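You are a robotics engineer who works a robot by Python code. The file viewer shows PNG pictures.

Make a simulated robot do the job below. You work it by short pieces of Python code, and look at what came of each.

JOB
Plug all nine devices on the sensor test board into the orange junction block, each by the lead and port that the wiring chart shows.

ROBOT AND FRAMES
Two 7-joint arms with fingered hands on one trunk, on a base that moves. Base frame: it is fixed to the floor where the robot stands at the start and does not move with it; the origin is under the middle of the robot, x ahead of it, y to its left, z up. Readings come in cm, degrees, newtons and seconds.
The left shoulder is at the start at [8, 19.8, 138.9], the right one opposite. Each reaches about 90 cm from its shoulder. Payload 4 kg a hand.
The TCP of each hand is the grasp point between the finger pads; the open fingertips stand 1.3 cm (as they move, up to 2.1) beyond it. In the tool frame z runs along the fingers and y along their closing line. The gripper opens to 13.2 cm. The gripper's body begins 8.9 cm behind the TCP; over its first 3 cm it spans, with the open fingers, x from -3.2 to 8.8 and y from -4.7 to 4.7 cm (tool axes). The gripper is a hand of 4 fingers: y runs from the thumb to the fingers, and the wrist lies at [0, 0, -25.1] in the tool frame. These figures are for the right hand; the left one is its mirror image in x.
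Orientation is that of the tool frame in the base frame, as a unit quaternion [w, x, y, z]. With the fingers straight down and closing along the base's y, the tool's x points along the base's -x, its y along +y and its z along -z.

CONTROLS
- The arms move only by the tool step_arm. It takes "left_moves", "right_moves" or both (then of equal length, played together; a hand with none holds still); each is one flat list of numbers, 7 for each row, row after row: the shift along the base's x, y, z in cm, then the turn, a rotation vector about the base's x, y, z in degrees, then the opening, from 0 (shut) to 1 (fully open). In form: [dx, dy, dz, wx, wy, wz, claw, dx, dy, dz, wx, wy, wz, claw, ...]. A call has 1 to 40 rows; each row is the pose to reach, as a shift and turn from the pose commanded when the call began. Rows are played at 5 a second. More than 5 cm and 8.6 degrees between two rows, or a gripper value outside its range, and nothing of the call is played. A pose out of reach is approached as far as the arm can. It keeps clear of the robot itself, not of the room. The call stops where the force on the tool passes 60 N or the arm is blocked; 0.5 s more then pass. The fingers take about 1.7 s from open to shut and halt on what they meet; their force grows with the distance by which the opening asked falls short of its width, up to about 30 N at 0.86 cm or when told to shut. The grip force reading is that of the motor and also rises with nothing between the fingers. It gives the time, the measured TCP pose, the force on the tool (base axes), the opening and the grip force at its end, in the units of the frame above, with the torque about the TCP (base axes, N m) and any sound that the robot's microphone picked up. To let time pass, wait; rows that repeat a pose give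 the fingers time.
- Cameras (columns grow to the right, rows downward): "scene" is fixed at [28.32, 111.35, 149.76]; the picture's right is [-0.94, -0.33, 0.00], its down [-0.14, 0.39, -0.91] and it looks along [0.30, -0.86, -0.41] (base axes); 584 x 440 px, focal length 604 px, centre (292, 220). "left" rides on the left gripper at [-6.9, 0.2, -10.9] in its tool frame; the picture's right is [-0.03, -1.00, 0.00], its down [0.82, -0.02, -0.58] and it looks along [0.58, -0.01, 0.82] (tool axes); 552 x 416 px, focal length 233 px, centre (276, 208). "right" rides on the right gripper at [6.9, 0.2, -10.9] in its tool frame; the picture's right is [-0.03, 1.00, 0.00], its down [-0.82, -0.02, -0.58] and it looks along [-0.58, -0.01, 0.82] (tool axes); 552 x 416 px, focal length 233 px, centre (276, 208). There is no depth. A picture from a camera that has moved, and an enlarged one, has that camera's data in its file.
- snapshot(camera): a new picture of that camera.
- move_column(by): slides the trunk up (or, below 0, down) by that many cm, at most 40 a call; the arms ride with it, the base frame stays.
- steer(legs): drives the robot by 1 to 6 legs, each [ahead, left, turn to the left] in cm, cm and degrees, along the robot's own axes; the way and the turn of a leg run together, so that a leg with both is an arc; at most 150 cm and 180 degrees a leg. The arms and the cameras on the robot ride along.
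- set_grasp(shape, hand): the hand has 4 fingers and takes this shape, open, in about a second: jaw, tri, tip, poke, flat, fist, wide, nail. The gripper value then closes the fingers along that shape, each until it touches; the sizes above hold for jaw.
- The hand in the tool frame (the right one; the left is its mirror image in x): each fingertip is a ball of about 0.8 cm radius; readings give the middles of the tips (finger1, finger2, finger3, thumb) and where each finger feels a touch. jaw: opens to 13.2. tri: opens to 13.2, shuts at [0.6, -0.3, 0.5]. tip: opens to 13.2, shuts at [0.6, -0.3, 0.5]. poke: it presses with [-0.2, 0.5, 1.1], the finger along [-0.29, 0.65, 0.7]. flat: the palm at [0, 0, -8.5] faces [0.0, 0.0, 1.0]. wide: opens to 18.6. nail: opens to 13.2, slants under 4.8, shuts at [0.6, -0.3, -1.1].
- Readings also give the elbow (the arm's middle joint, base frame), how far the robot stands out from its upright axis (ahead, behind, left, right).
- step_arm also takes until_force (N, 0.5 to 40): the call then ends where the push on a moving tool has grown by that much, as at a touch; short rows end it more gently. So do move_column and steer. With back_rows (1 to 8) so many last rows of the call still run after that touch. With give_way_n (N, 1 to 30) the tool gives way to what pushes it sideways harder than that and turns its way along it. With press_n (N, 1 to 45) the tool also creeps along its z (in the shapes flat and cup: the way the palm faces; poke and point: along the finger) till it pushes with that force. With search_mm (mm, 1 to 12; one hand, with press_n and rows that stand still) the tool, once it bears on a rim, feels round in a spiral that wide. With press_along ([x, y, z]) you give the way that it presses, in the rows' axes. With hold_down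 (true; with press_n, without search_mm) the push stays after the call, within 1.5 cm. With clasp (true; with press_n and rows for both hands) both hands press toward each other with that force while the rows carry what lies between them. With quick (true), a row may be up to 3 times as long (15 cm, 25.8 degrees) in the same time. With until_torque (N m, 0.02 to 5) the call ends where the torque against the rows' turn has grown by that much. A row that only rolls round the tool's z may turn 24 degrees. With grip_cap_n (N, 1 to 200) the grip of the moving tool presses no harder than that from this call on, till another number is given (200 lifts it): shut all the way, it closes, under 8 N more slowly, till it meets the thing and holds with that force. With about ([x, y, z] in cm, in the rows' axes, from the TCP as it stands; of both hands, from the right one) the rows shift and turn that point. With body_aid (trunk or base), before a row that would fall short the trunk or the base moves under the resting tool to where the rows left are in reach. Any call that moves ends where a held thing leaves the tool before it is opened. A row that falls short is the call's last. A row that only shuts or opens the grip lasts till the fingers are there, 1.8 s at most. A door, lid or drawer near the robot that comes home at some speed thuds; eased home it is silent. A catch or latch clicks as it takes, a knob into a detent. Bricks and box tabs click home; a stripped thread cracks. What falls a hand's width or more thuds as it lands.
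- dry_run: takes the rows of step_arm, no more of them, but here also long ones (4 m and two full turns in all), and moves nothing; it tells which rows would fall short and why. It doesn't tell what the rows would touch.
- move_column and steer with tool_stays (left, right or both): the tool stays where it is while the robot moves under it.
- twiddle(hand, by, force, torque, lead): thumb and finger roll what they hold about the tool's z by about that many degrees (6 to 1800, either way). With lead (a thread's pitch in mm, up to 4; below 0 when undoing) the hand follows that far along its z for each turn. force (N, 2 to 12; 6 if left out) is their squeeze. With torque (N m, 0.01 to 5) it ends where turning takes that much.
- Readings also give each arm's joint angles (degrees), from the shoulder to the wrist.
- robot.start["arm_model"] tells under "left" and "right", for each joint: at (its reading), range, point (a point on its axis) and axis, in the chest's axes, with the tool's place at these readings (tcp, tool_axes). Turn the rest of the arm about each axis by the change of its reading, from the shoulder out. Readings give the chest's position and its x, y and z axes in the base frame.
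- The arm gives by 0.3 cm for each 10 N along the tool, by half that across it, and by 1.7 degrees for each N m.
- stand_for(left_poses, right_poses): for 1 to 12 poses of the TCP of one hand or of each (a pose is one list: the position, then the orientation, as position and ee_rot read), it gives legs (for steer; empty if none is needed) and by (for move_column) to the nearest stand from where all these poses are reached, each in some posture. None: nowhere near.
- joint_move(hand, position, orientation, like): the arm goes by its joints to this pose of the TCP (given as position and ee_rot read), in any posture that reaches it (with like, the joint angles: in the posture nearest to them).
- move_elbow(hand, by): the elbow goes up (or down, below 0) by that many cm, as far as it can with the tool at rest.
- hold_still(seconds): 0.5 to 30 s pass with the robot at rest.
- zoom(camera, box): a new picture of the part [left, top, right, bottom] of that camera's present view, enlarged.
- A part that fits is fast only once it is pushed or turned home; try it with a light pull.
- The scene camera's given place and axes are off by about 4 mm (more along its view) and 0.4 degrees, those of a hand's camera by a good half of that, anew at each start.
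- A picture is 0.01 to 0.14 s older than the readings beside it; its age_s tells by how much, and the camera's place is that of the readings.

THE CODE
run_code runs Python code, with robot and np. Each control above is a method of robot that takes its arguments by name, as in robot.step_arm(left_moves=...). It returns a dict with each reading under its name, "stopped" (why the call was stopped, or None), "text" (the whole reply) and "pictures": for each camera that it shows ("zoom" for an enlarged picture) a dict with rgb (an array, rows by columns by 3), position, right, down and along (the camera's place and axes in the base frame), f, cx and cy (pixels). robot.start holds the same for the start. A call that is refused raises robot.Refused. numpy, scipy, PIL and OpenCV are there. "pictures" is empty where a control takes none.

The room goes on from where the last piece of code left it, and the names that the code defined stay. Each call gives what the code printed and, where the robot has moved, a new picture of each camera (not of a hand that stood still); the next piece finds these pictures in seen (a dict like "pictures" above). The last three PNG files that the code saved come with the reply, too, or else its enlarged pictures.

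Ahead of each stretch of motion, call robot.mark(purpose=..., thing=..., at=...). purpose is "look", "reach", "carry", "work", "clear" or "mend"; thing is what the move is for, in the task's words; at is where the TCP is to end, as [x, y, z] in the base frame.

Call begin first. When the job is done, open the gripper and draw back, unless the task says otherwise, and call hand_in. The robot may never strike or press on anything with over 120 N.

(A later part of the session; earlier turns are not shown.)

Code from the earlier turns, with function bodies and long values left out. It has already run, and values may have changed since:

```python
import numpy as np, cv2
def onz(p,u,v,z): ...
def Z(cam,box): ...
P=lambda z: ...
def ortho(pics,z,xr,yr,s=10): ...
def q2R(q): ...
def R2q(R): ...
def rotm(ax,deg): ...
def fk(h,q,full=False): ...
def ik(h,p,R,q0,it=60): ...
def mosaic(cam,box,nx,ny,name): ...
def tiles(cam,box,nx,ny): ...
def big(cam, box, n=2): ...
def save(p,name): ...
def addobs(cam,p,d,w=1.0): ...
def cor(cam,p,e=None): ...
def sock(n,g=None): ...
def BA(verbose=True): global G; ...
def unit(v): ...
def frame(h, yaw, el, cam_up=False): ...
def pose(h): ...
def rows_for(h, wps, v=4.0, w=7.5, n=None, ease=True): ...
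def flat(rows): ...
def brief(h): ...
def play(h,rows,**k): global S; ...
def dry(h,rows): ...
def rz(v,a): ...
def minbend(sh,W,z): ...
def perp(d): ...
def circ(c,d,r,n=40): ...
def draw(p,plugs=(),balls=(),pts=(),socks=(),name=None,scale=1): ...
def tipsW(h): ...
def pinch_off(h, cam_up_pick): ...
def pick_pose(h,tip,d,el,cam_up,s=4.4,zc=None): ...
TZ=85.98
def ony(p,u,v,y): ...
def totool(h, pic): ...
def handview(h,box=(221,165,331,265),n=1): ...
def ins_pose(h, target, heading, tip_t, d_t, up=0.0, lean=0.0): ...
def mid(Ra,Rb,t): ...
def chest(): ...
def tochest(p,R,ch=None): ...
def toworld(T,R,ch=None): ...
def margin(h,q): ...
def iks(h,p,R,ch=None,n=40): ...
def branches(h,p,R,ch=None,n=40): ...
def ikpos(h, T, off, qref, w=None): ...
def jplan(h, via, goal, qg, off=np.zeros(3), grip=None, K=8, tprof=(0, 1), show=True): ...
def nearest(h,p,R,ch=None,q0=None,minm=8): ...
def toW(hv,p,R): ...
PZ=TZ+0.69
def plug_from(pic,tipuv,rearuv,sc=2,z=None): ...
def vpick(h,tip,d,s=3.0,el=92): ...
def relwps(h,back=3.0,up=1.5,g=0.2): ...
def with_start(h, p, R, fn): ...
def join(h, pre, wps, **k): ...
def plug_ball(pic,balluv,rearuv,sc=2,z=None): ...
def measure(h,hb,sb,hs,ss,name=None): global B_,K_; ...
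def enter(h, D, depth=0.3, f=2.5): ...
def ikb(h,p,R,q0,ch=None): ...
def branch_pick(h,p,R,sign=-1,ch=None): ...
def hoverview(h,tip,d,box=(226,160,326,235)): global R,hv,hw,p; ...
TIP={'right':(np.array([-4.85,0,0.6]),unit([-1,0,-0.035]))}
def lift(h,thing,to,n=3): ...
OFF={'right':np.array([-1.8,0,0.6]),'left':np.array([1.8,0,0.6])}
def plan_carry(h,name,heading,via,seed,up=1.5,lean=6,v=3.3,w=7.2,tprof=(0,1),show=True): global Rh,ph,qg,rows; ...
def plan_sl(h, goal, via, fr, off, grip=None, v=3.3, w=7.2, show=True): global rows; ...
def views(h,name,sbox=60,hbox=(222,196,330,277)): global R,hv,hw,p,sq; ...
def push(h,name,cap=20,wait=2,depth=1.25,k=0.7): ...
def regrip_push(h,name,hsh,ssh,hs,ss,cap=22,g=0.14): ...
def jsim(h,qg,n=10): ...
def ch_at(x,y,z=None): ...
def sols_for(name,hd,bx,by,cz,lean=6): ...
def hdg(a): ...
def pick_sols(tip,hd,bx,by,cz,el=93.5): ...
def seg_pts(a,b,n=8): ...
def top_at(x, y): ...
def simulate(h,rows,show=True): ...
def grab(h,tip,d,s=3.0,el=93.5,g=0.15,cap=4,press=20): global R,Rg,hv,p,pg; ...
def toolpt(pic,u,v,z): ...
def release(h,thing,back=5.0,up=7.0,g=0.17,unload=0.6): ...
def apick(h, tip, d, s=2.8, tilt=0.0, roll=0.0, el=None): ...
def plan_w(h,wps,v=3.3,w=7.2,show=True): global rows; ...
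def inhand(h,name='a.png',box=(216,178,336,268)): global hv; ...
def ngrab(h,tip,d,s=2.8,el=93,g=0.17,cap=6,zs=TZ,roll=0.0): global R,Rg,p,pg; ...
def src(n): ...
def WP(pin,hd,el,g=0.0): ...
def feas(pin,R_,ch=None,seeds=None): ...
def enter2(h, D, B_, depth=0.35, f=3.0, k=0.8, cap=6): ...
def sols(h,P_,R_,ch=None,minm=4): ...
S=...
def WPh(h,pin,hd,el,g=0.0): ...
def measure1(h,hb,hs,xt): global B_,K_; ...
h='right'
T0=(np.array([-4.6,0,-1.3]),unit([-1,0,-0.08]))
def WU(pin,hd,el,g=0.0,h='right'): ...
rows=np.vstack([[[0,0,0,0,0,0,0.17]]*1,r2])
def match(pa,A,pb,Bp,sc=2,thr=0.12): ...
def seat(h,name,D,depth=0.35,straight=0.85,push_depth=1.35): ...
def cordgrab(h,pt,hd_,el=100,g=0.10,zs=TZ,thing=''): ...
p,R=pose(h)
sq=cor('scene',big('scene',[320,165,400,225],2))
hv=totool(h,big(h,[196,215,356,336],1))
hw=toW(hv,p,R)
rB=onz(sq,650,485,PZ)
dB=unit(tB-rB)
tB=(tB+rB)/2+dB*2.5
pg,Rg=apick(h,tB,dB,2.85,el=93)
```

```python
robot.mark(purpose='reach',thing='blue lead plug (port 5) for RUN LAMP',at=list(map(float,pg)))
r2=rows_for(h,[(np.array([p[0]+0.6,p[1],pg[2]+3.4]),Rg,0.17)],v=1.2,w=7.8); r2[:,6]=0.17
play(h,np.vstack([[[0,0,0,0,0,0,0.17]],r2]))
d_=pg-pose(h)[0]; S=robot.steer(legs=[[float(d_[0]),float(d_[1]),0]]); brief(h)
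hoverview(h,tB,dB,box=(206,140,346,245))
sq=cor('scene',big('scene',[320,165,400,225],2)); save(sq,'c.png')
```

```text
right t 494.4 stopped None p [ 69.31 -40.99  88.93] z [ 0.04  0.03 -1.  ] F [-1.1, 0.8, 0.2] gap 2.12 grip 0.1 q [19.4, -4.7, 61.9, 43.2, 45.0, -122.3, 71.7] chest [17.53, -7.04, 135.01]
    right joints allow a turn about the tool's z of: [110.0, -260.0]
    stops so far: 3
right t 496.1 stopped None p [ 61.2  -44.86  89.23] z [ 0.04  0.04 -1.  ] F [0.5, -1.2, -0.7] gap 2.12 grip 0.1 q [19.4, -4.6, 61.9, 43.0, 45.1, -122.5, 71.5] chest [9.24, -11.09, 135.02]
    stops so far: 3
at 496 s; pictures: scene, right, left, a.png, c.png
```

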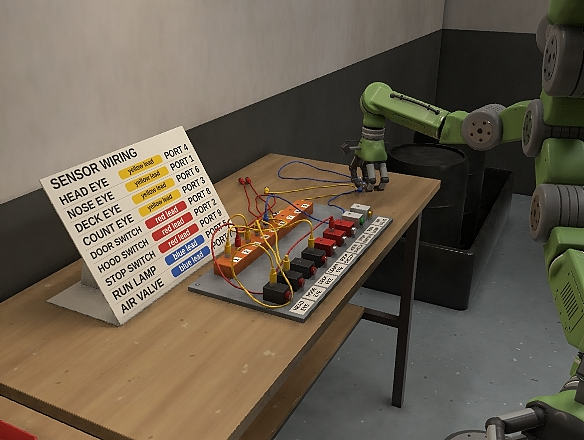

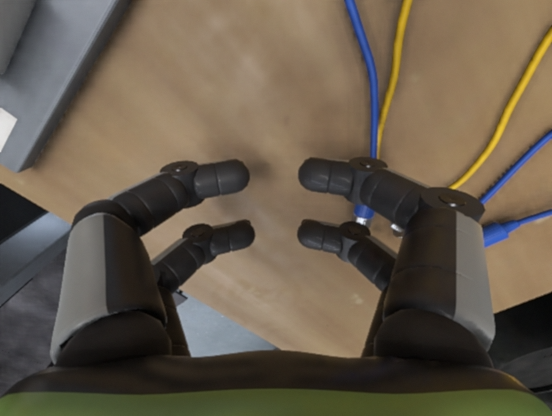

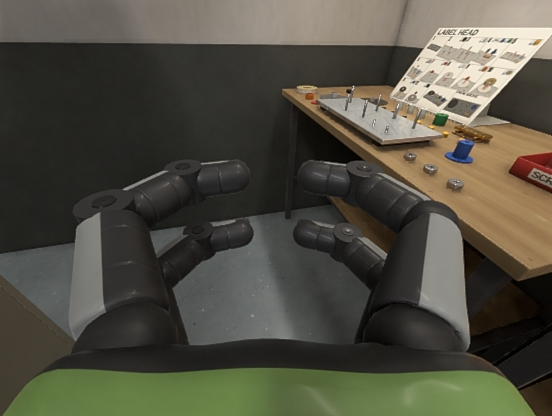

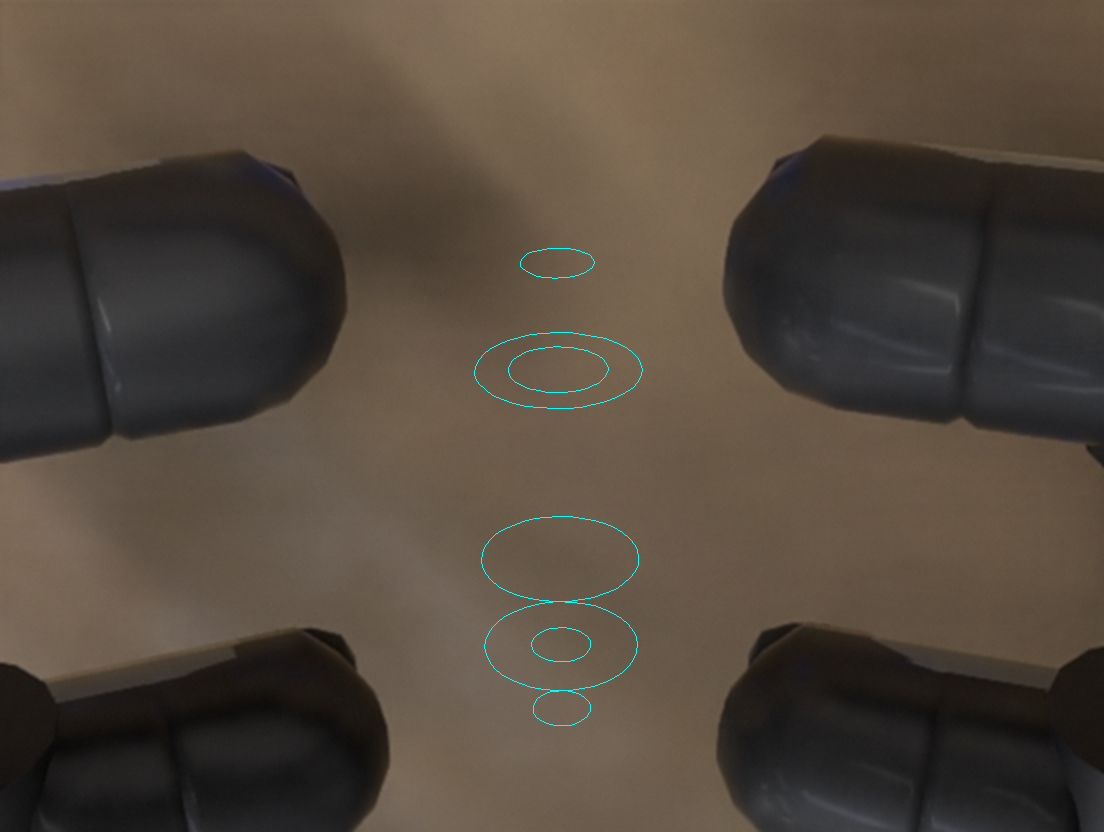

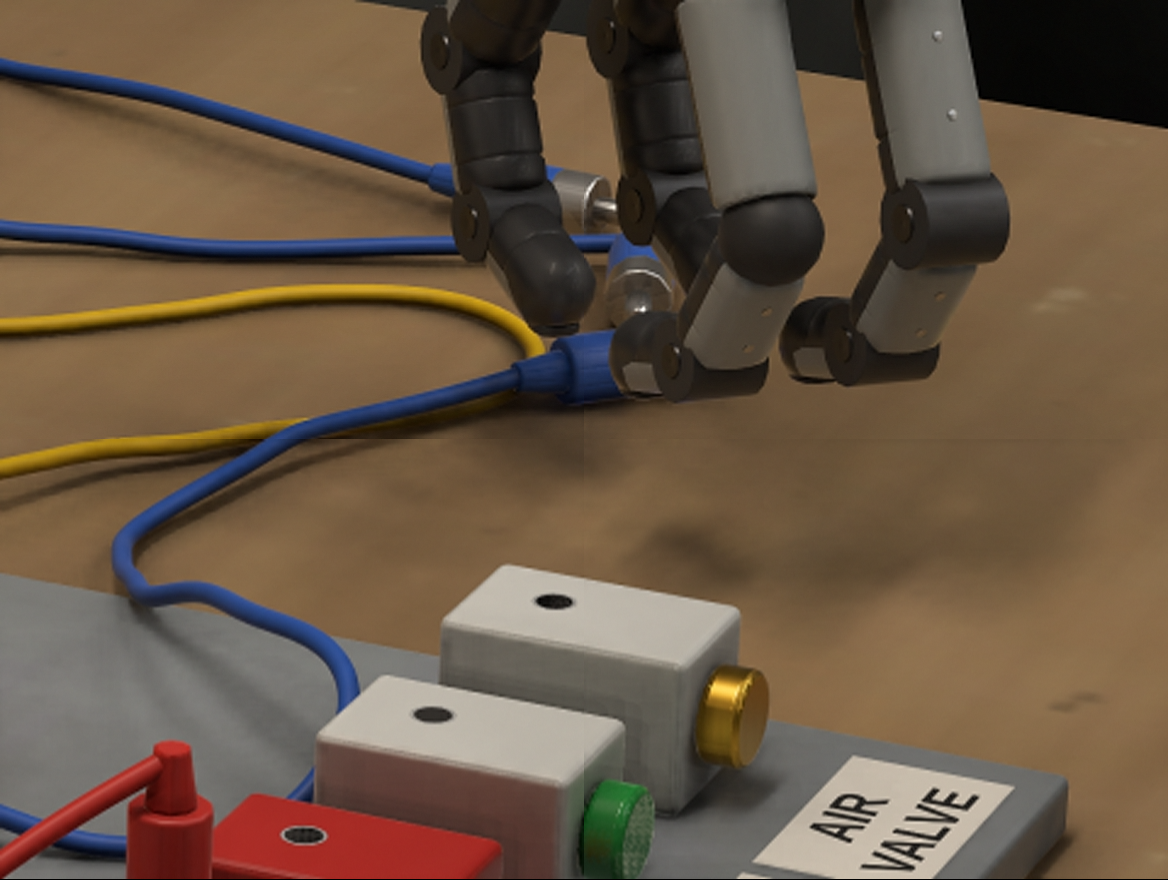

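```python
rB=onz(sq,516,376,PZ); dB=hdg(224); tB=rB+dB*4.78; print(rB)
pg,Rg=apick(h,tB,dB,2.85,el=93)
robot.mark(purpose='reach',thing='blue lead plug (port 5) for RUN LAMP',at=list(map(float,pg)))
play(h,rows_for(h,[(pg+[0,0,3.0],Rg,0.16)],v=2.0))
hoverview(h,tB,dB,box=(206,140,366,261))
sq=cor('scene',big('scene',[320,165,400,225],2)); save(sq,'c.png')
```

```text
[ 65.31 -49.6   86.67]
right t 497.6 stopped None p [ 65.46 -49.7   88.74] z [ 0.03  0.04 -1.  ] F [-0.2, -0.3, -0.1] gap 2.26 grip 0.0 q [23.1, 13.1, 49.5, 33.6, 42.0, -116.8, 62.5] chest [9.61, -10.92, 135.06]
    right joints allow a turn about the tool's z of: [110.0, -240.0]
    stops so far: 3
at 498 s; pictures: scene, right, a.png, c.png
```

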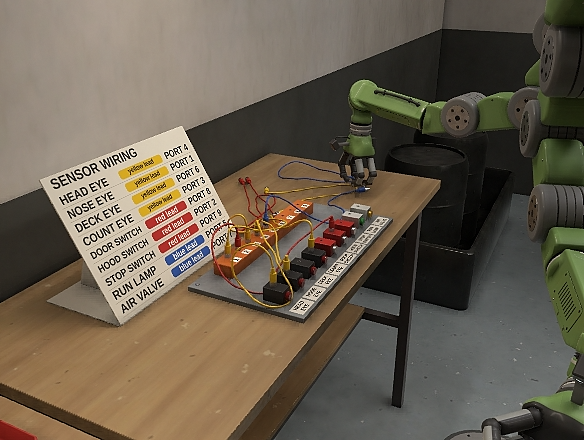

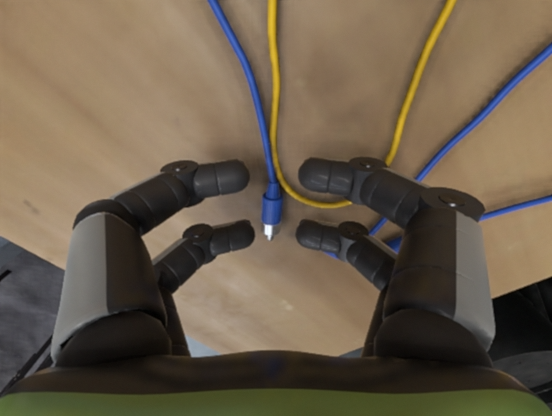

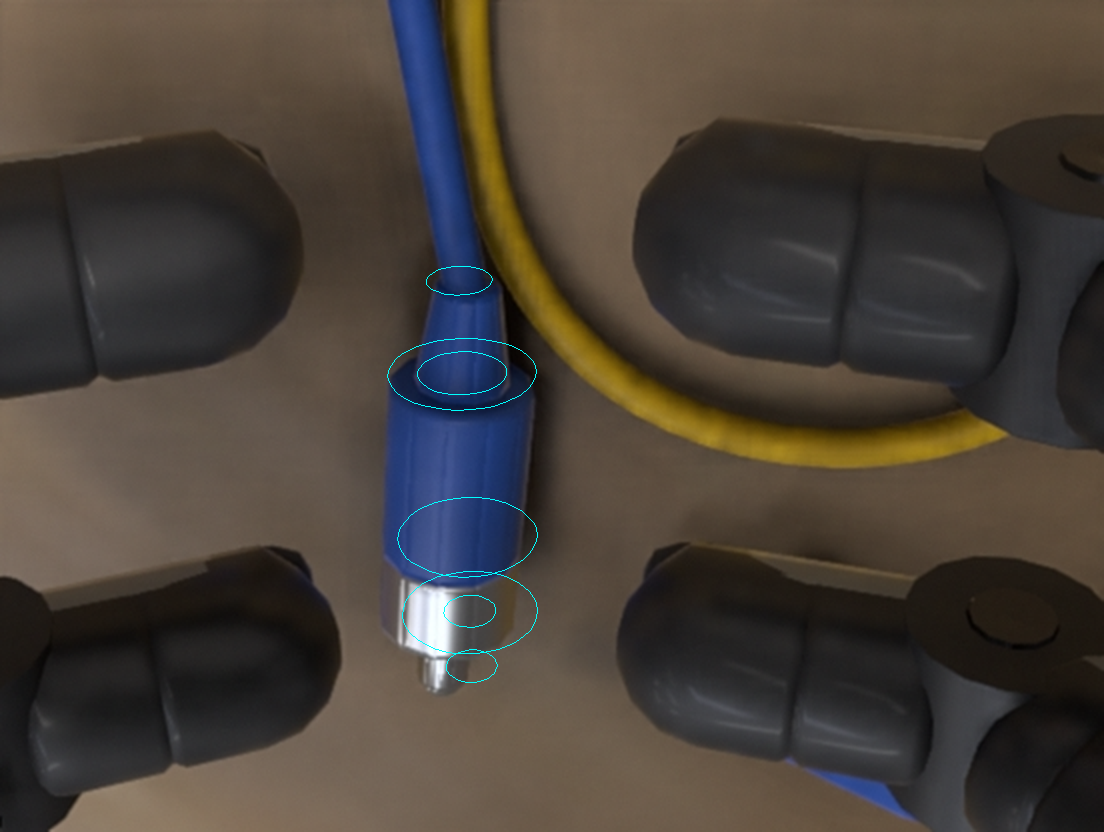

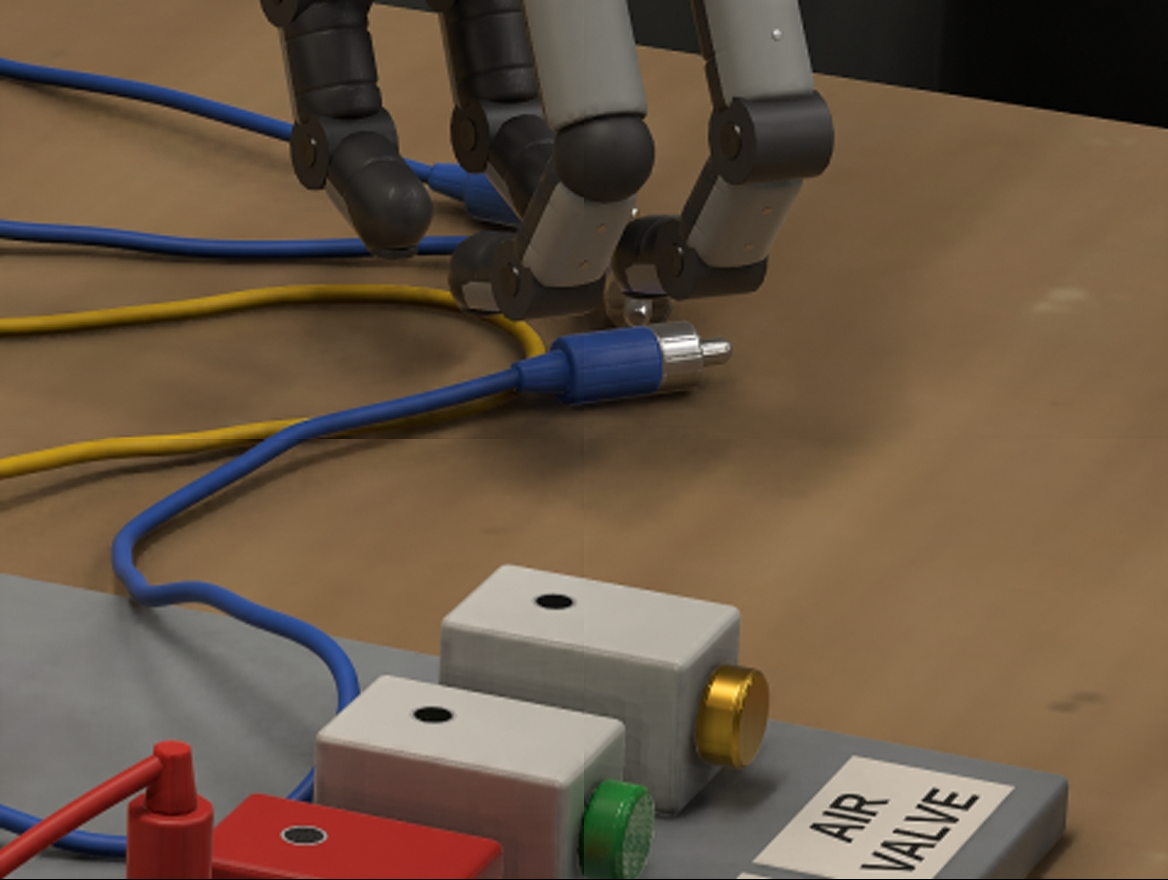

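```python
tB,dB=plug_ball(hw,(440,674),(469,283))
ok=ngrab(h,tB,dB,s=2.75,el=98,g=0.15); print(ok)
if ok: lift(h,'blue lead plug (port 5) to RUN LAMP','RUN')
sq=cor('scene',big('scene',[320,165,400,225],2)); save(sq,'c.png')
```

```text
len 4.88 tip [ 61.58 -52.69  86.67] heading -141.4
right t 498.5 stopped None p [ 65.23 -49.67  86.04] z [ 0.11  0.08 -0.99] F [0.4, 0.8, 0.7] gap 1.99 grip 0.0 q [25.1, 9.6, 48.2, 36.1, 42.2, -109.6, 61.9] chest [9.63, -10.92, 135.06]
    right joints allow a turn about the tool's z of: [120.0, -240.0]
    stops so far: 3
right t 501.4 stopped None p [ 65.25 -49.62  85.82] z [ 0.11  0.08 -0.99] F [-0.3, 1.6, 4.0] gap 0.31 grip 6.7 q [25.0, 9.9, 47.7, 35.9, 41.8, -109.1, 61.8] chest [9.43, -10.89, 135.05]
    right_touch: [-, [-2.03, 0.65, -1.1], [-2.05, -1.06, -0.97], -]
    right joints allow a turn about the tool's z of: [120.0, -240.0]
    stops so far: 3
at [ 0.01  0.15 -0.04] [[1.77, 0.61, -1.05], [-1.81, 1.35, -1.17], [-1.75, -1.26, -1.23], [1.83, -0.8, -0.97]]
True
right t 503.1 stopped None p [ 65.31 -49.56  88.59] z [ 0.11  0.08 -0.99] F [0.0, -0.4, 0.8] gap 0.31 grip 6.1 q [25.1, 8.3, 52.4, 36.2, 44.5, -113.7, 64.4] chest [9.46, -10.93, 135.05]
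    right_touch: [-, [-1.89, 0.69, -1.3], [-1.82, -0.72, -1.22], -]
    right joints allow a turn about the tool's z of: [110.0, -240.0]
    stops so far: 3
at 503 s; pictures: scene, right, a.png, c.png
```

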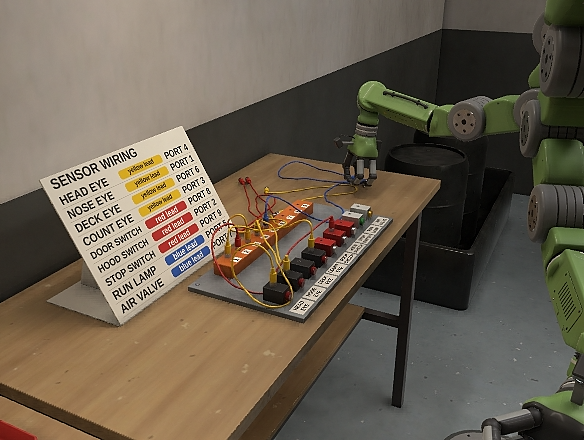

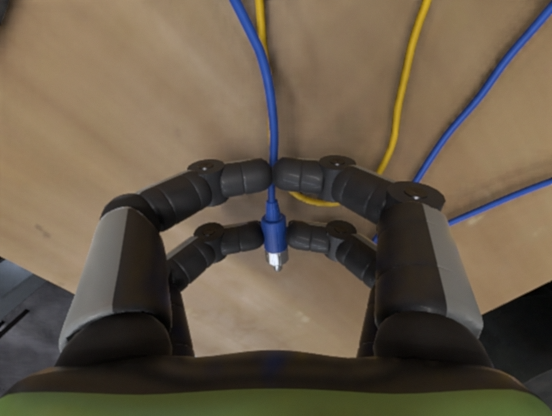

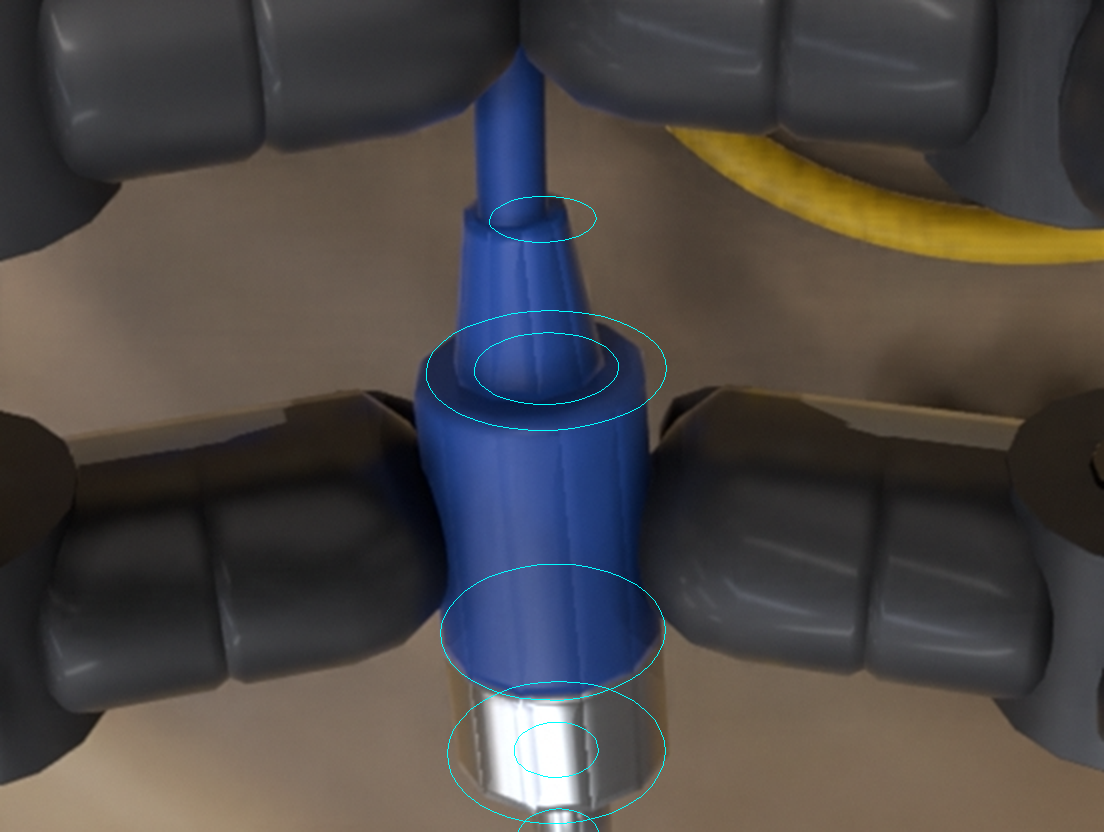

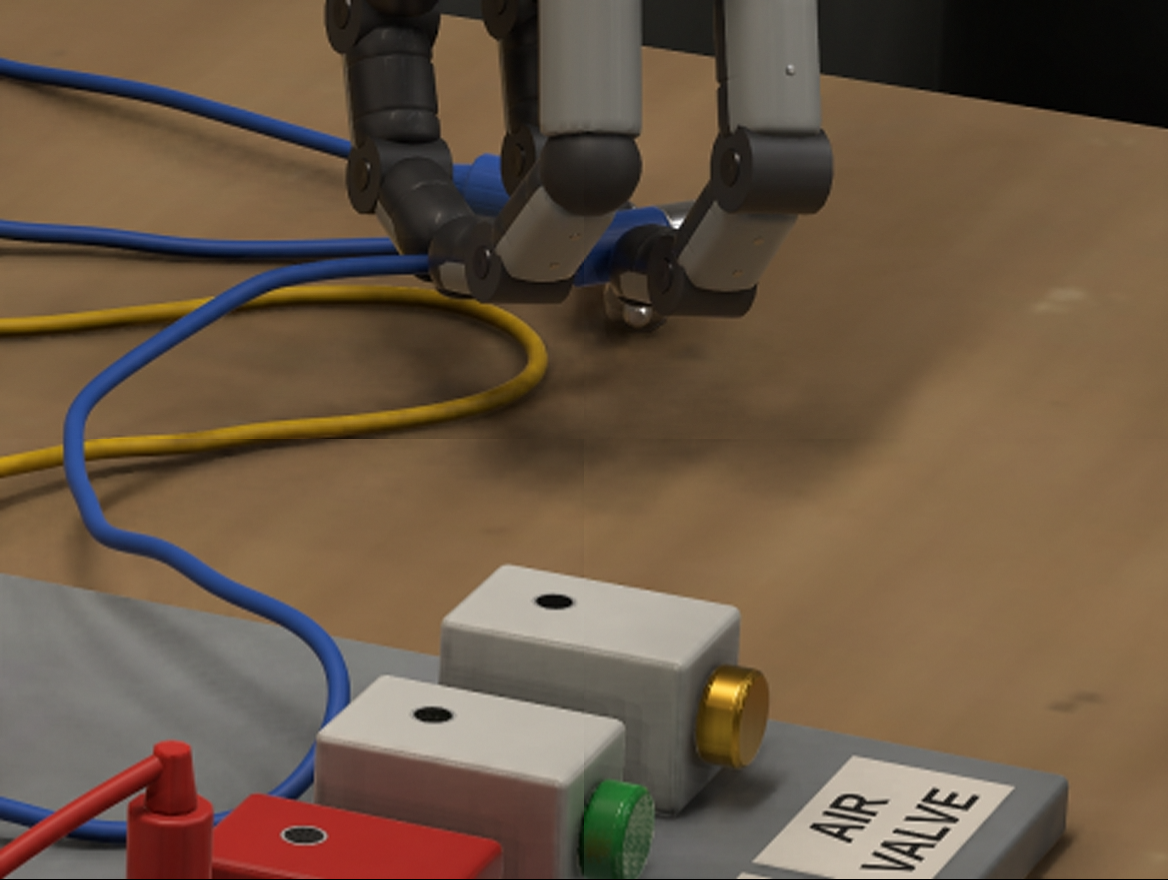

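```python
TIP[h]=(np.array([-4.48,0.06,-1.38]),unit([-0.994,0.045,-0.10]))
goal=ins_pose(h,sock('RUN'),55,*TIP[h],up=1.6,lean=9.5); print(goal[0],goal[1][:,2])
wps=[WPh(h,[64,-47,96],42,72),WPh(h,[62.5,-37,101.5],50,36),WPh(h,[61,-26.5,100],55,7),(goal[0],goal[1],0.0)]
if plan_w(h,wps,v=3.2,w=7.2): play(h,rows)
views(h,'RUN',hbox=(218,205,334,292))
```

```text
[ 61.69 -23.03  96.2 ] [ 0.57  0.82 -0.07]
3 [ 65.5 -46.3  94.6] wrist [ 60. -51. 119.] elb [ 33. -38. 115.] [  26    1   64   39   57 -121   68] 
6 [ 65.  -41.2  99.9] wrist [ 55. -52. 120.] elb [ 29. -37. 114.] [  29  -11   73   47   75 -121   65] 
9 [ 63.7 -35.3 102.3] wrist [ 51. -51. 117.] elb [ 25. -35. 112.] [  32  -23   74   55   91 -113   55] 
12 [ 62.1 -27.8 102. ] wrist [ 48. -47. 109.] elb [ 21. -33. 109.] [  29  -31   67   60  106 -102   39] 
15 [ 61.7 -23.4  97.7] wrist [ 47. -44. 100.] elb [ 20. -32. 107.] [ 24 -28  56  55 115 -94  23] 
16 [ 61.7 -23.   96.2] wrist [ 47. -44.  98.] elb [ 20. -32. 107.] [ 23 -27  54  53 116 -93  21] 
16 rows every row is in reach
right t 506.6 stopped None p [ 61.5  -22.96  96.05] z [ 0.58  0.81 -0.06] F [0.5, 0.2, -0.2] gap 0.3 grip 5.8 q [23.5, -28.0, 55.0, 52.0, 116.5, -92.8, 19.5] chest [9.4, -10.89, 135.05]
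    right_touch: [-, [-1.84, 0.75, -1.22], [-1.83, -0.75, -1.09], -]
    right joints allow a turn about the tool's z of: [170.0, -200.0]
    stops so far: 3
at 507 s; pictures: scene, right, a.png, b.png
```

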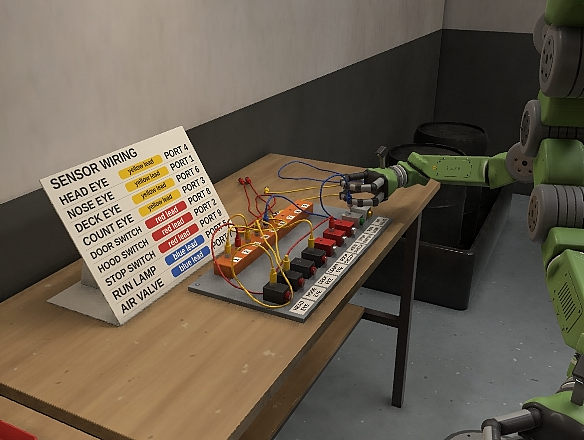

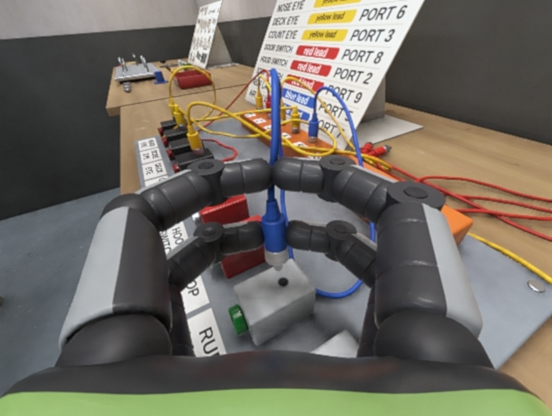

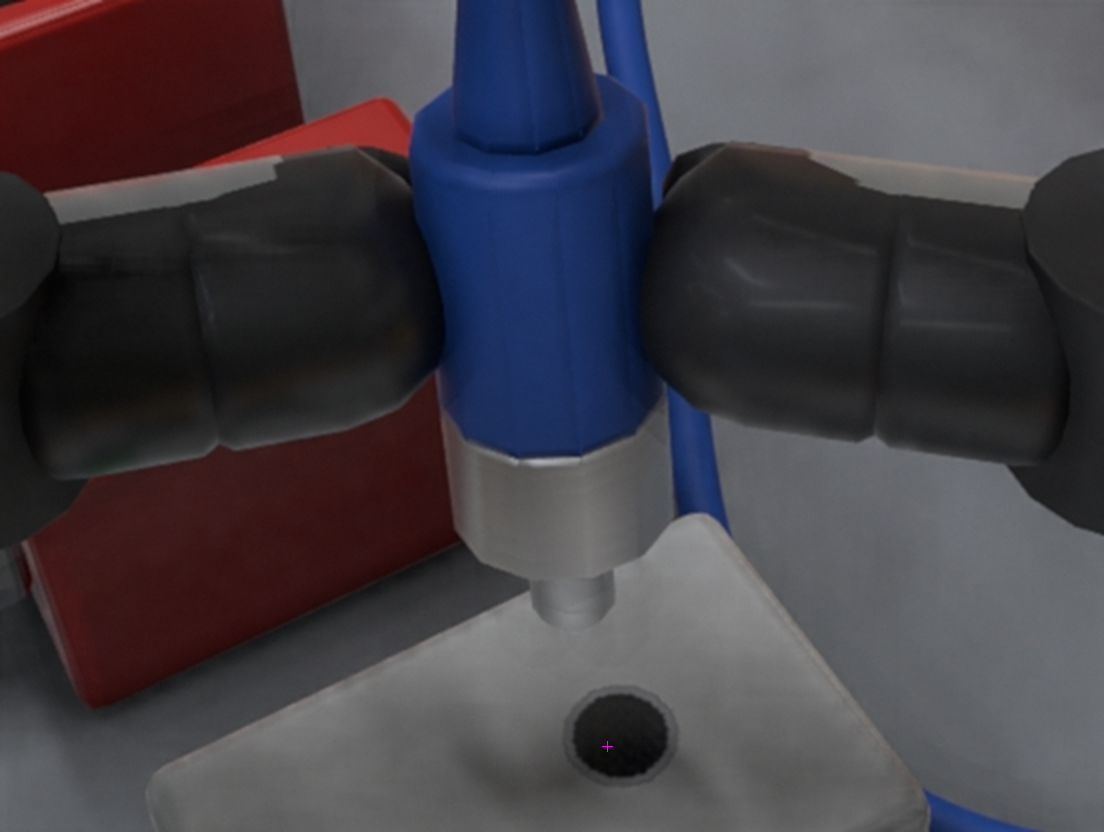

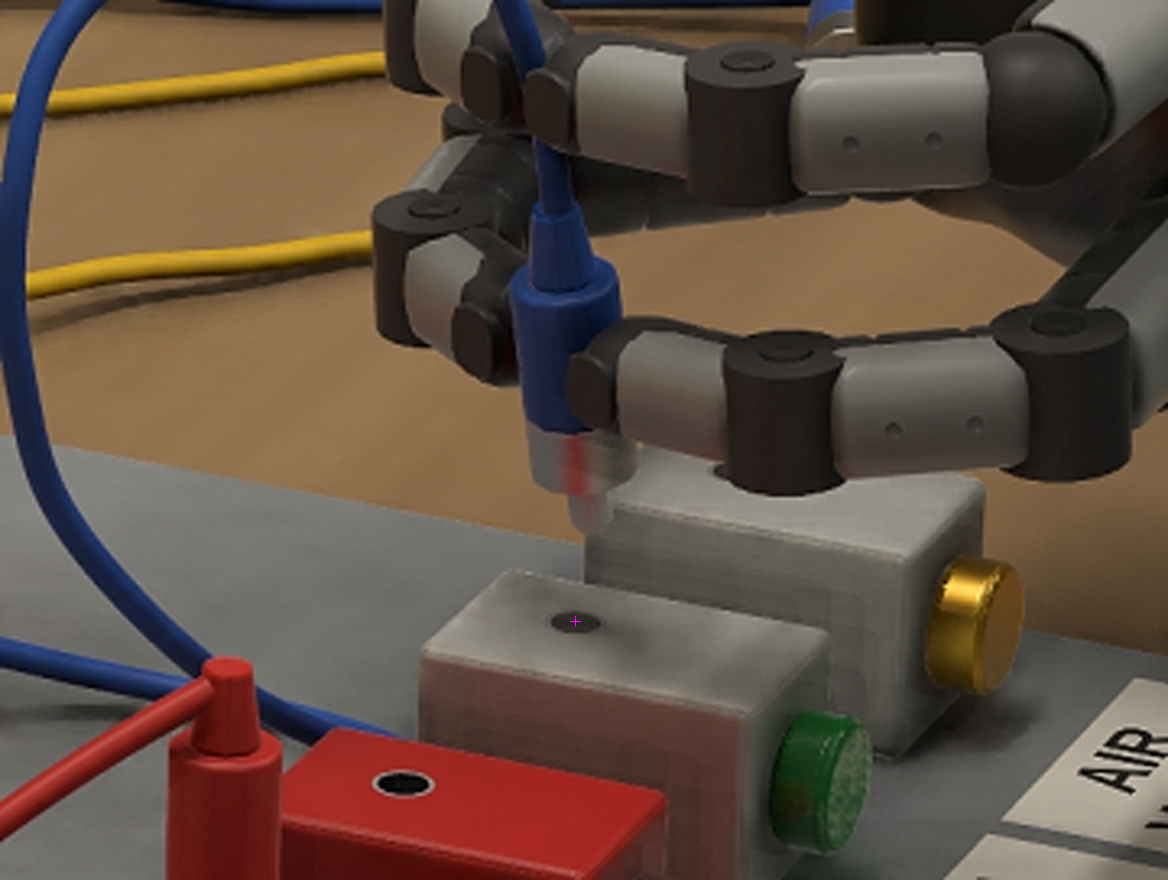

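```python
D=measure(h,(572,588),(591,516),(621,735),(575,622))
robot.mark(purpose='work',thing='push the blue plug into RUN LAMP',at=list(map(float,p+D+[0,0,-0.8])))
print(seat(h,'RUN',D))
views(h,'RUN',hbox=(218,205,334,292))
```

```text
ball [ 60.5  -24.14  91.81] [0.07, 0.07] tool [-4.33  0.04 -1.28] socket [ 60.68 -24.32  90.24] [0.06, 0.06] diff [ 0.18 -0.18 -1.57]
right t 508.2 stopped None p [ 61.77 -23.17  94.41] z [ 0.58  0.81 -0.06] F [1.1, 0.8, 2.4] gap 0.27 grip 6.4 q [23.7, -25.4, 52.5, 49.6, 116.9, -92.9, 17.3] chest [9.4, -10.86, 135.09]
    right_touch: [-, [-1.86, 0.6, -1.1], [-1.72, -0.8, -1.06], -]
    right joints allow a turn about the tool's z of: [170.0, -200.0]
    stops so far: 3
straighten [-0.26 -0.14  0.  ]
centre by [-0.3  -0.18  0.  ]
right t 510.4 stopped None p [ 61.54 -23.34  93.56] z [ 0.58  0.82 -0.06] F [0.1, 0.8, 13.9] gap 0.07 grip 19.9 q [24.1, -24.0, 50.9, 48.3, 117.5, -93.4, 15.5] chest [9.19, -10.85, 135.04]
    right_touch: [-, [-1.92, 0.62, -1.22], [-1.82, -0.72, -1.1], -]
    right joints allow a turn about the tool's z of: [170.0, -190.0]
    heard: snap
    stops so far: 3
moved [-0.23 -0.17 -0.85] [[1.77, 0.61, -1.05], [-1.74, 1.05, -1.2], [-1.78, -1.18, -1.17], [1.91, -0.66, -1.05]]
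True
at 510 s; pictures: scene, right, left, a.png, b.png
```

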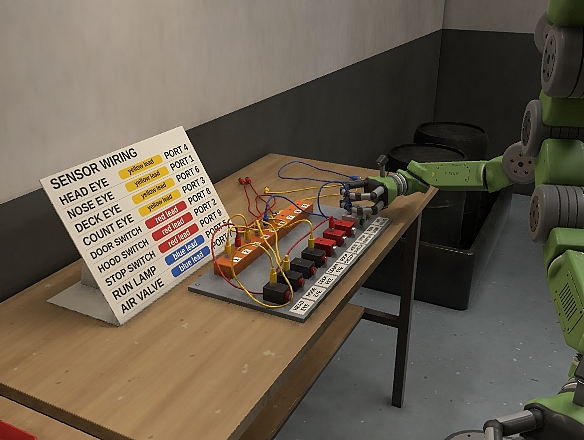

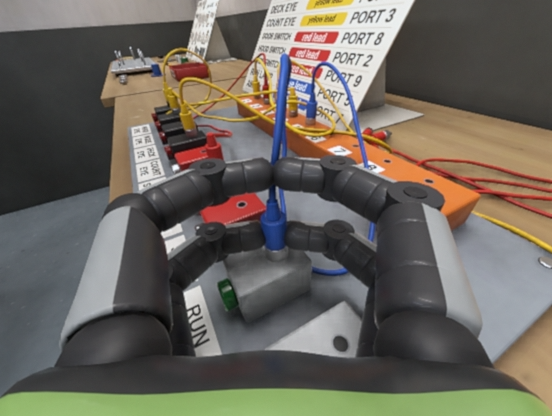

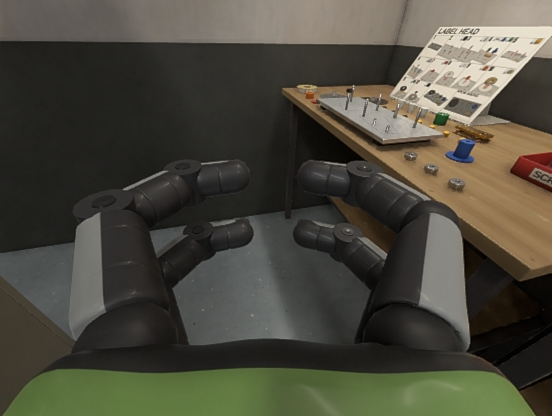

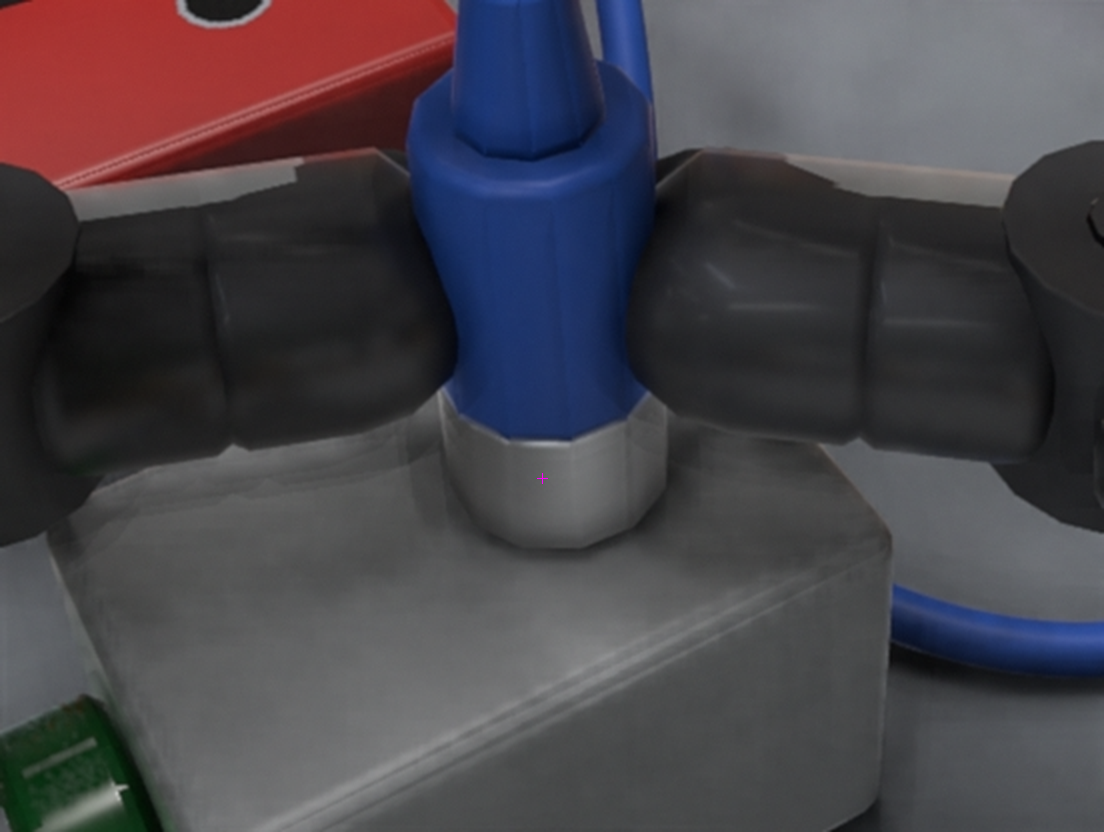

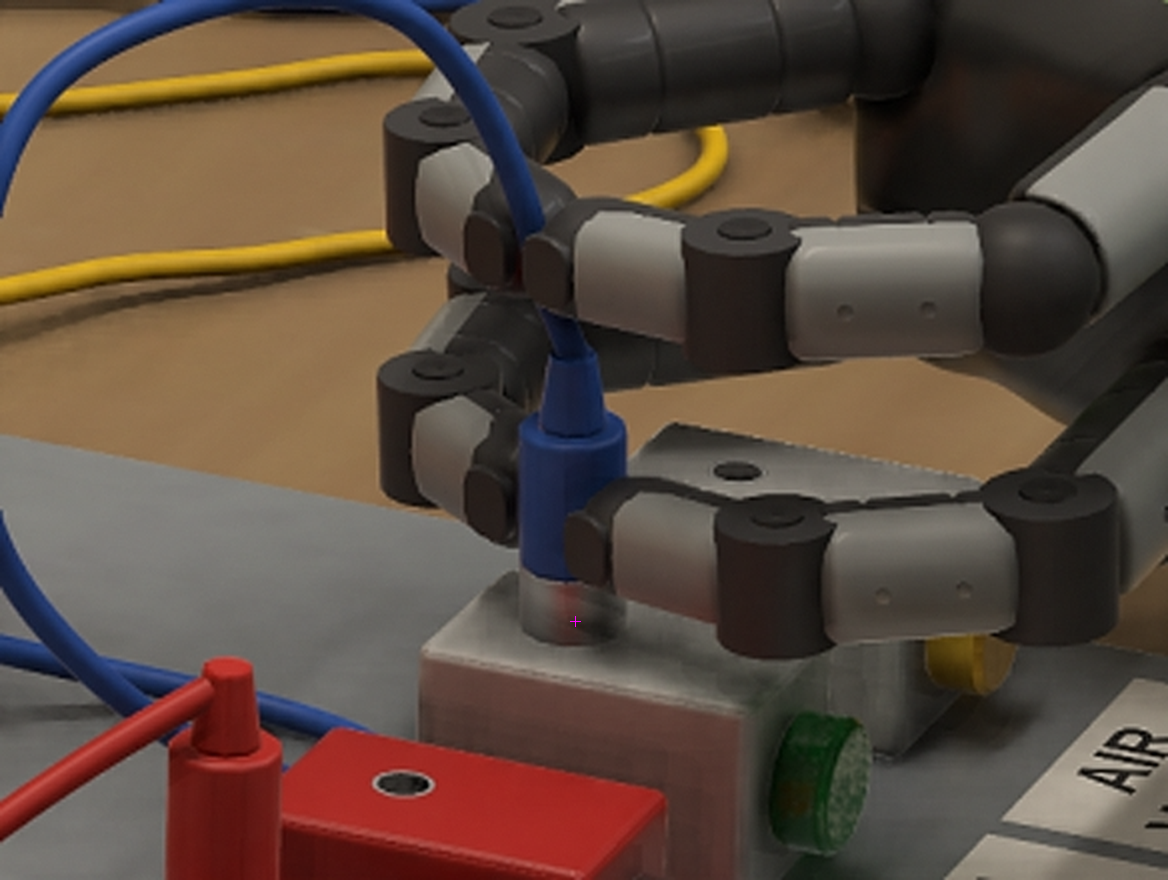

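```python
release(h,'blue plug in RUN LAMP',back=5.0,up=7.0,unload=0.9)
Sb=cor('scene',big('scene',[225,150,395,278],2)); save(Sb,'b.png')
tY=np.array([90.23,-43.51,PZ]); dY=hdg(-70); pg,Rg=apick(h,tY,dY,2.85,el=93); print(pg)
p,R=pose(h); mv=np.array([15.0,-2.0,0])
wps=[([63,-34,101.5],mid(R,Rg,0.4),0.17),(pg-mv+[0,0,9.5],Rg,0.16)]
ok=plan_w(h,wps,v=4.0,w=7.6); print(ok)
```

```text
right t 512.3 stopped None p [ 58.5  -27.42 100.87] z [ 0.58  0.82 -0.06] F [-0.5, -0.3, -0.1] gap 2.32 grip 0.1 q [33.1, -34.5, 62.2, 58.8, 120.0, -105.9, 32.6] chest [9.51, -10.91, 134.96]
    right joints allow a turn about the tool's z of: [130.0, -210.0]
    stops so far: 3
[ 88.62 -39.09  85.67]
3 [ 60.1 -30.7 101.4] wrist [ 49. -52. 108.] elb [ 23. -35. 109.] [  34  -24   65   53  115 -119   40] 
6 [ 62.8 -33.9 101.5] wrist [ 55. -53. 116.] elb [ 29. -38. 112.] [  31   -8   66   45  106 -133   44] 
9 [ 66.2 -35.6 100.6] wrist [ 63. -50. 121.] elb [ 35. -38. 115.] [  23    7   60   40   92 -140   42] 
12 [ 70.2 -36.8  97.9] wrist [ 69. -44. 122.] elb [ 40. -36. 117.] [  15   24   44   39   71 -139   32] 
15 [ 73.6 -37.1  95.2] wrist [ 74. -38. 120.] elb [ 44. -34. 117.] [   8   37   27   39   50 -130   20] 
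15 rows every row is in reach
True
at 512 s; pictures: scene, right, left, b.png
```

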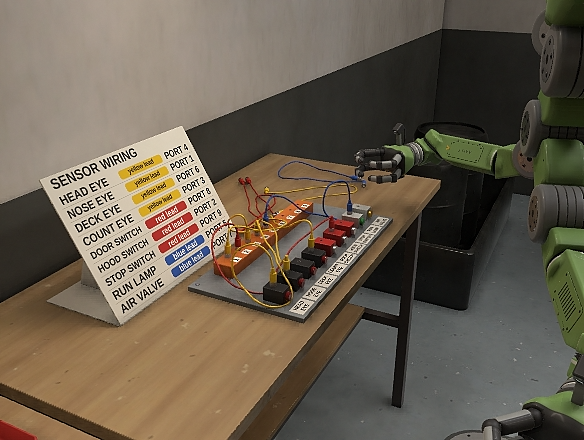

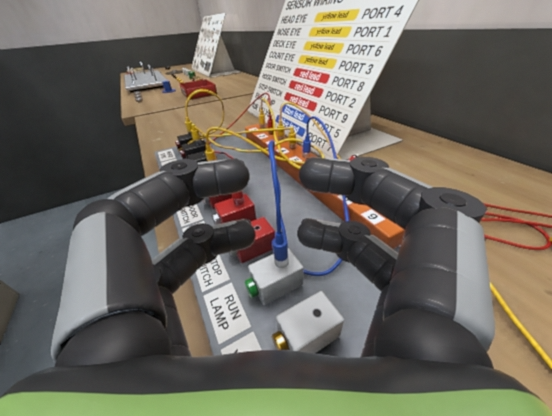

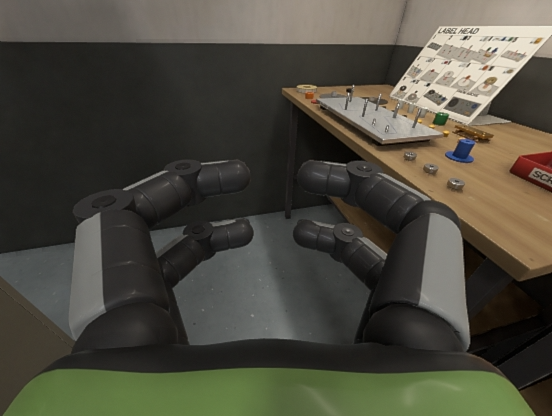

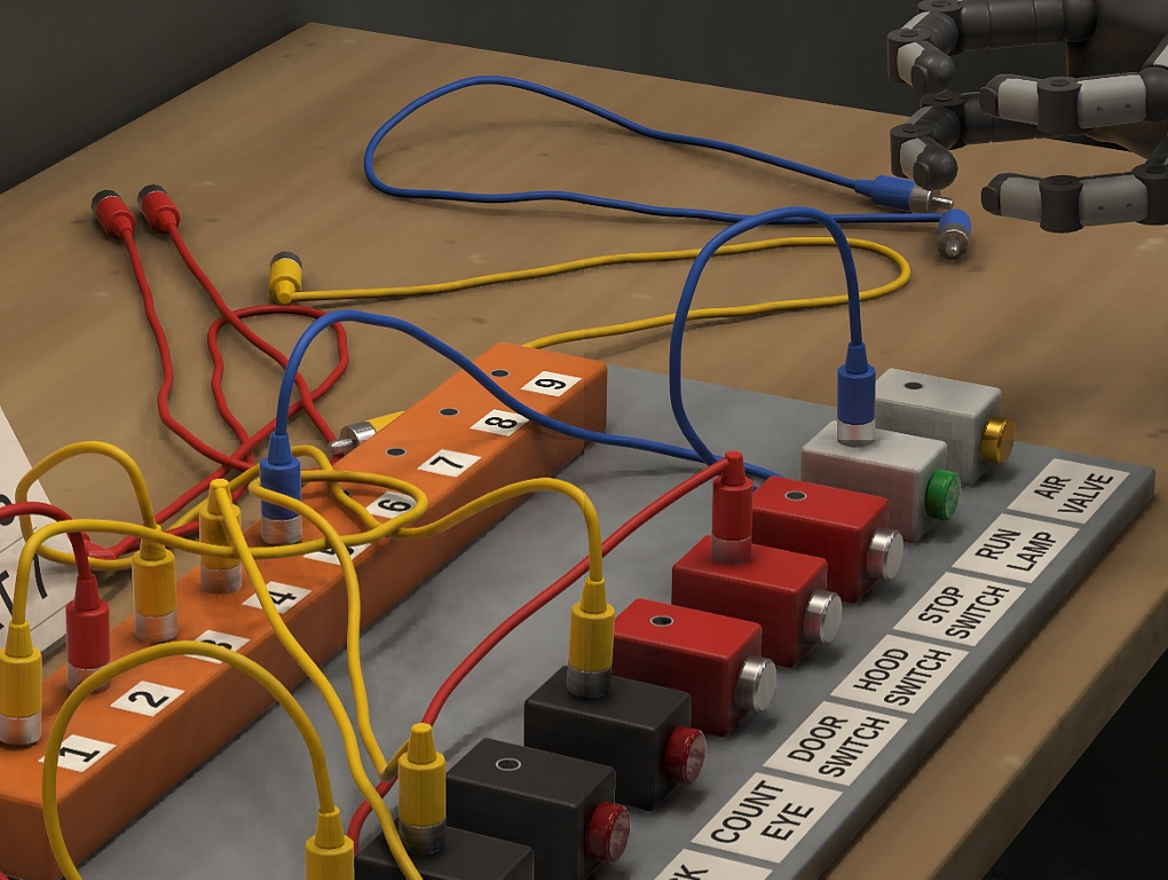

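```python
robot.mark(purpose='reach',thing='yellow lead plug (for port 6)',at=list(map(float,pg)))
play(h,rows)
S=robot.steer(legs=[[15.0,-2.0,0]]); brief(h)
Hb=cor('right',big('right',[96,0,456,271],2)); save(Hb,'c.png')
if plan_w(h,[(pg+[0,0,3.0],Rg,0.16)],v=2.5,show=False): play(h,rows)
hoverview(h,tY,dY,box=(196,140,356,261))
```

```text
right t 515.7 stopped None p [ 73.76 -36.95  95.16] z [-0.03  0.05 -1.  ] F [-0.3, -0.9, 0.1] gap 2.14 grip 0.0 q [7.7, 36.4, 28.9, 36.3, 49.5, -130.0, 20.1] chest [9.61, -10.9, 134.93]
    right joints allow a turn about the tool's z of: [160.0, -200.0]
    stops so far: 3
right t 517.7 stopped None p [ 88.37 -39.09  95.12] z [-0.03  0.04 -1.  ] F [-0.3, 0.0, 0.1] gap 2.11 grip 0.1 q [7.7, 36.0, 29.1, 36.8, 49.5, -129.9, 20.1] chest [24.53, -12.98, 134.94]
    stops so far: 3
3 rows every row is in reach
right t 518.7 stopped None p [ 88.76 -38.89  88.81] z [-0.02  0.05 -1.  ] F [0.1, 0.8, 0.3] gap 2.11 grip 0.0 q [7.6, 39.4, 18.3, 35.2, 41.2, -115.5, 11.2] chest [23.97, -12.85, 134.88]
    right joints allow a turn about the tool's z of: [170.0, -180.0]
    stops so far: 3
at 519 s; pictures: scene, right, left, c.png, a.png
```

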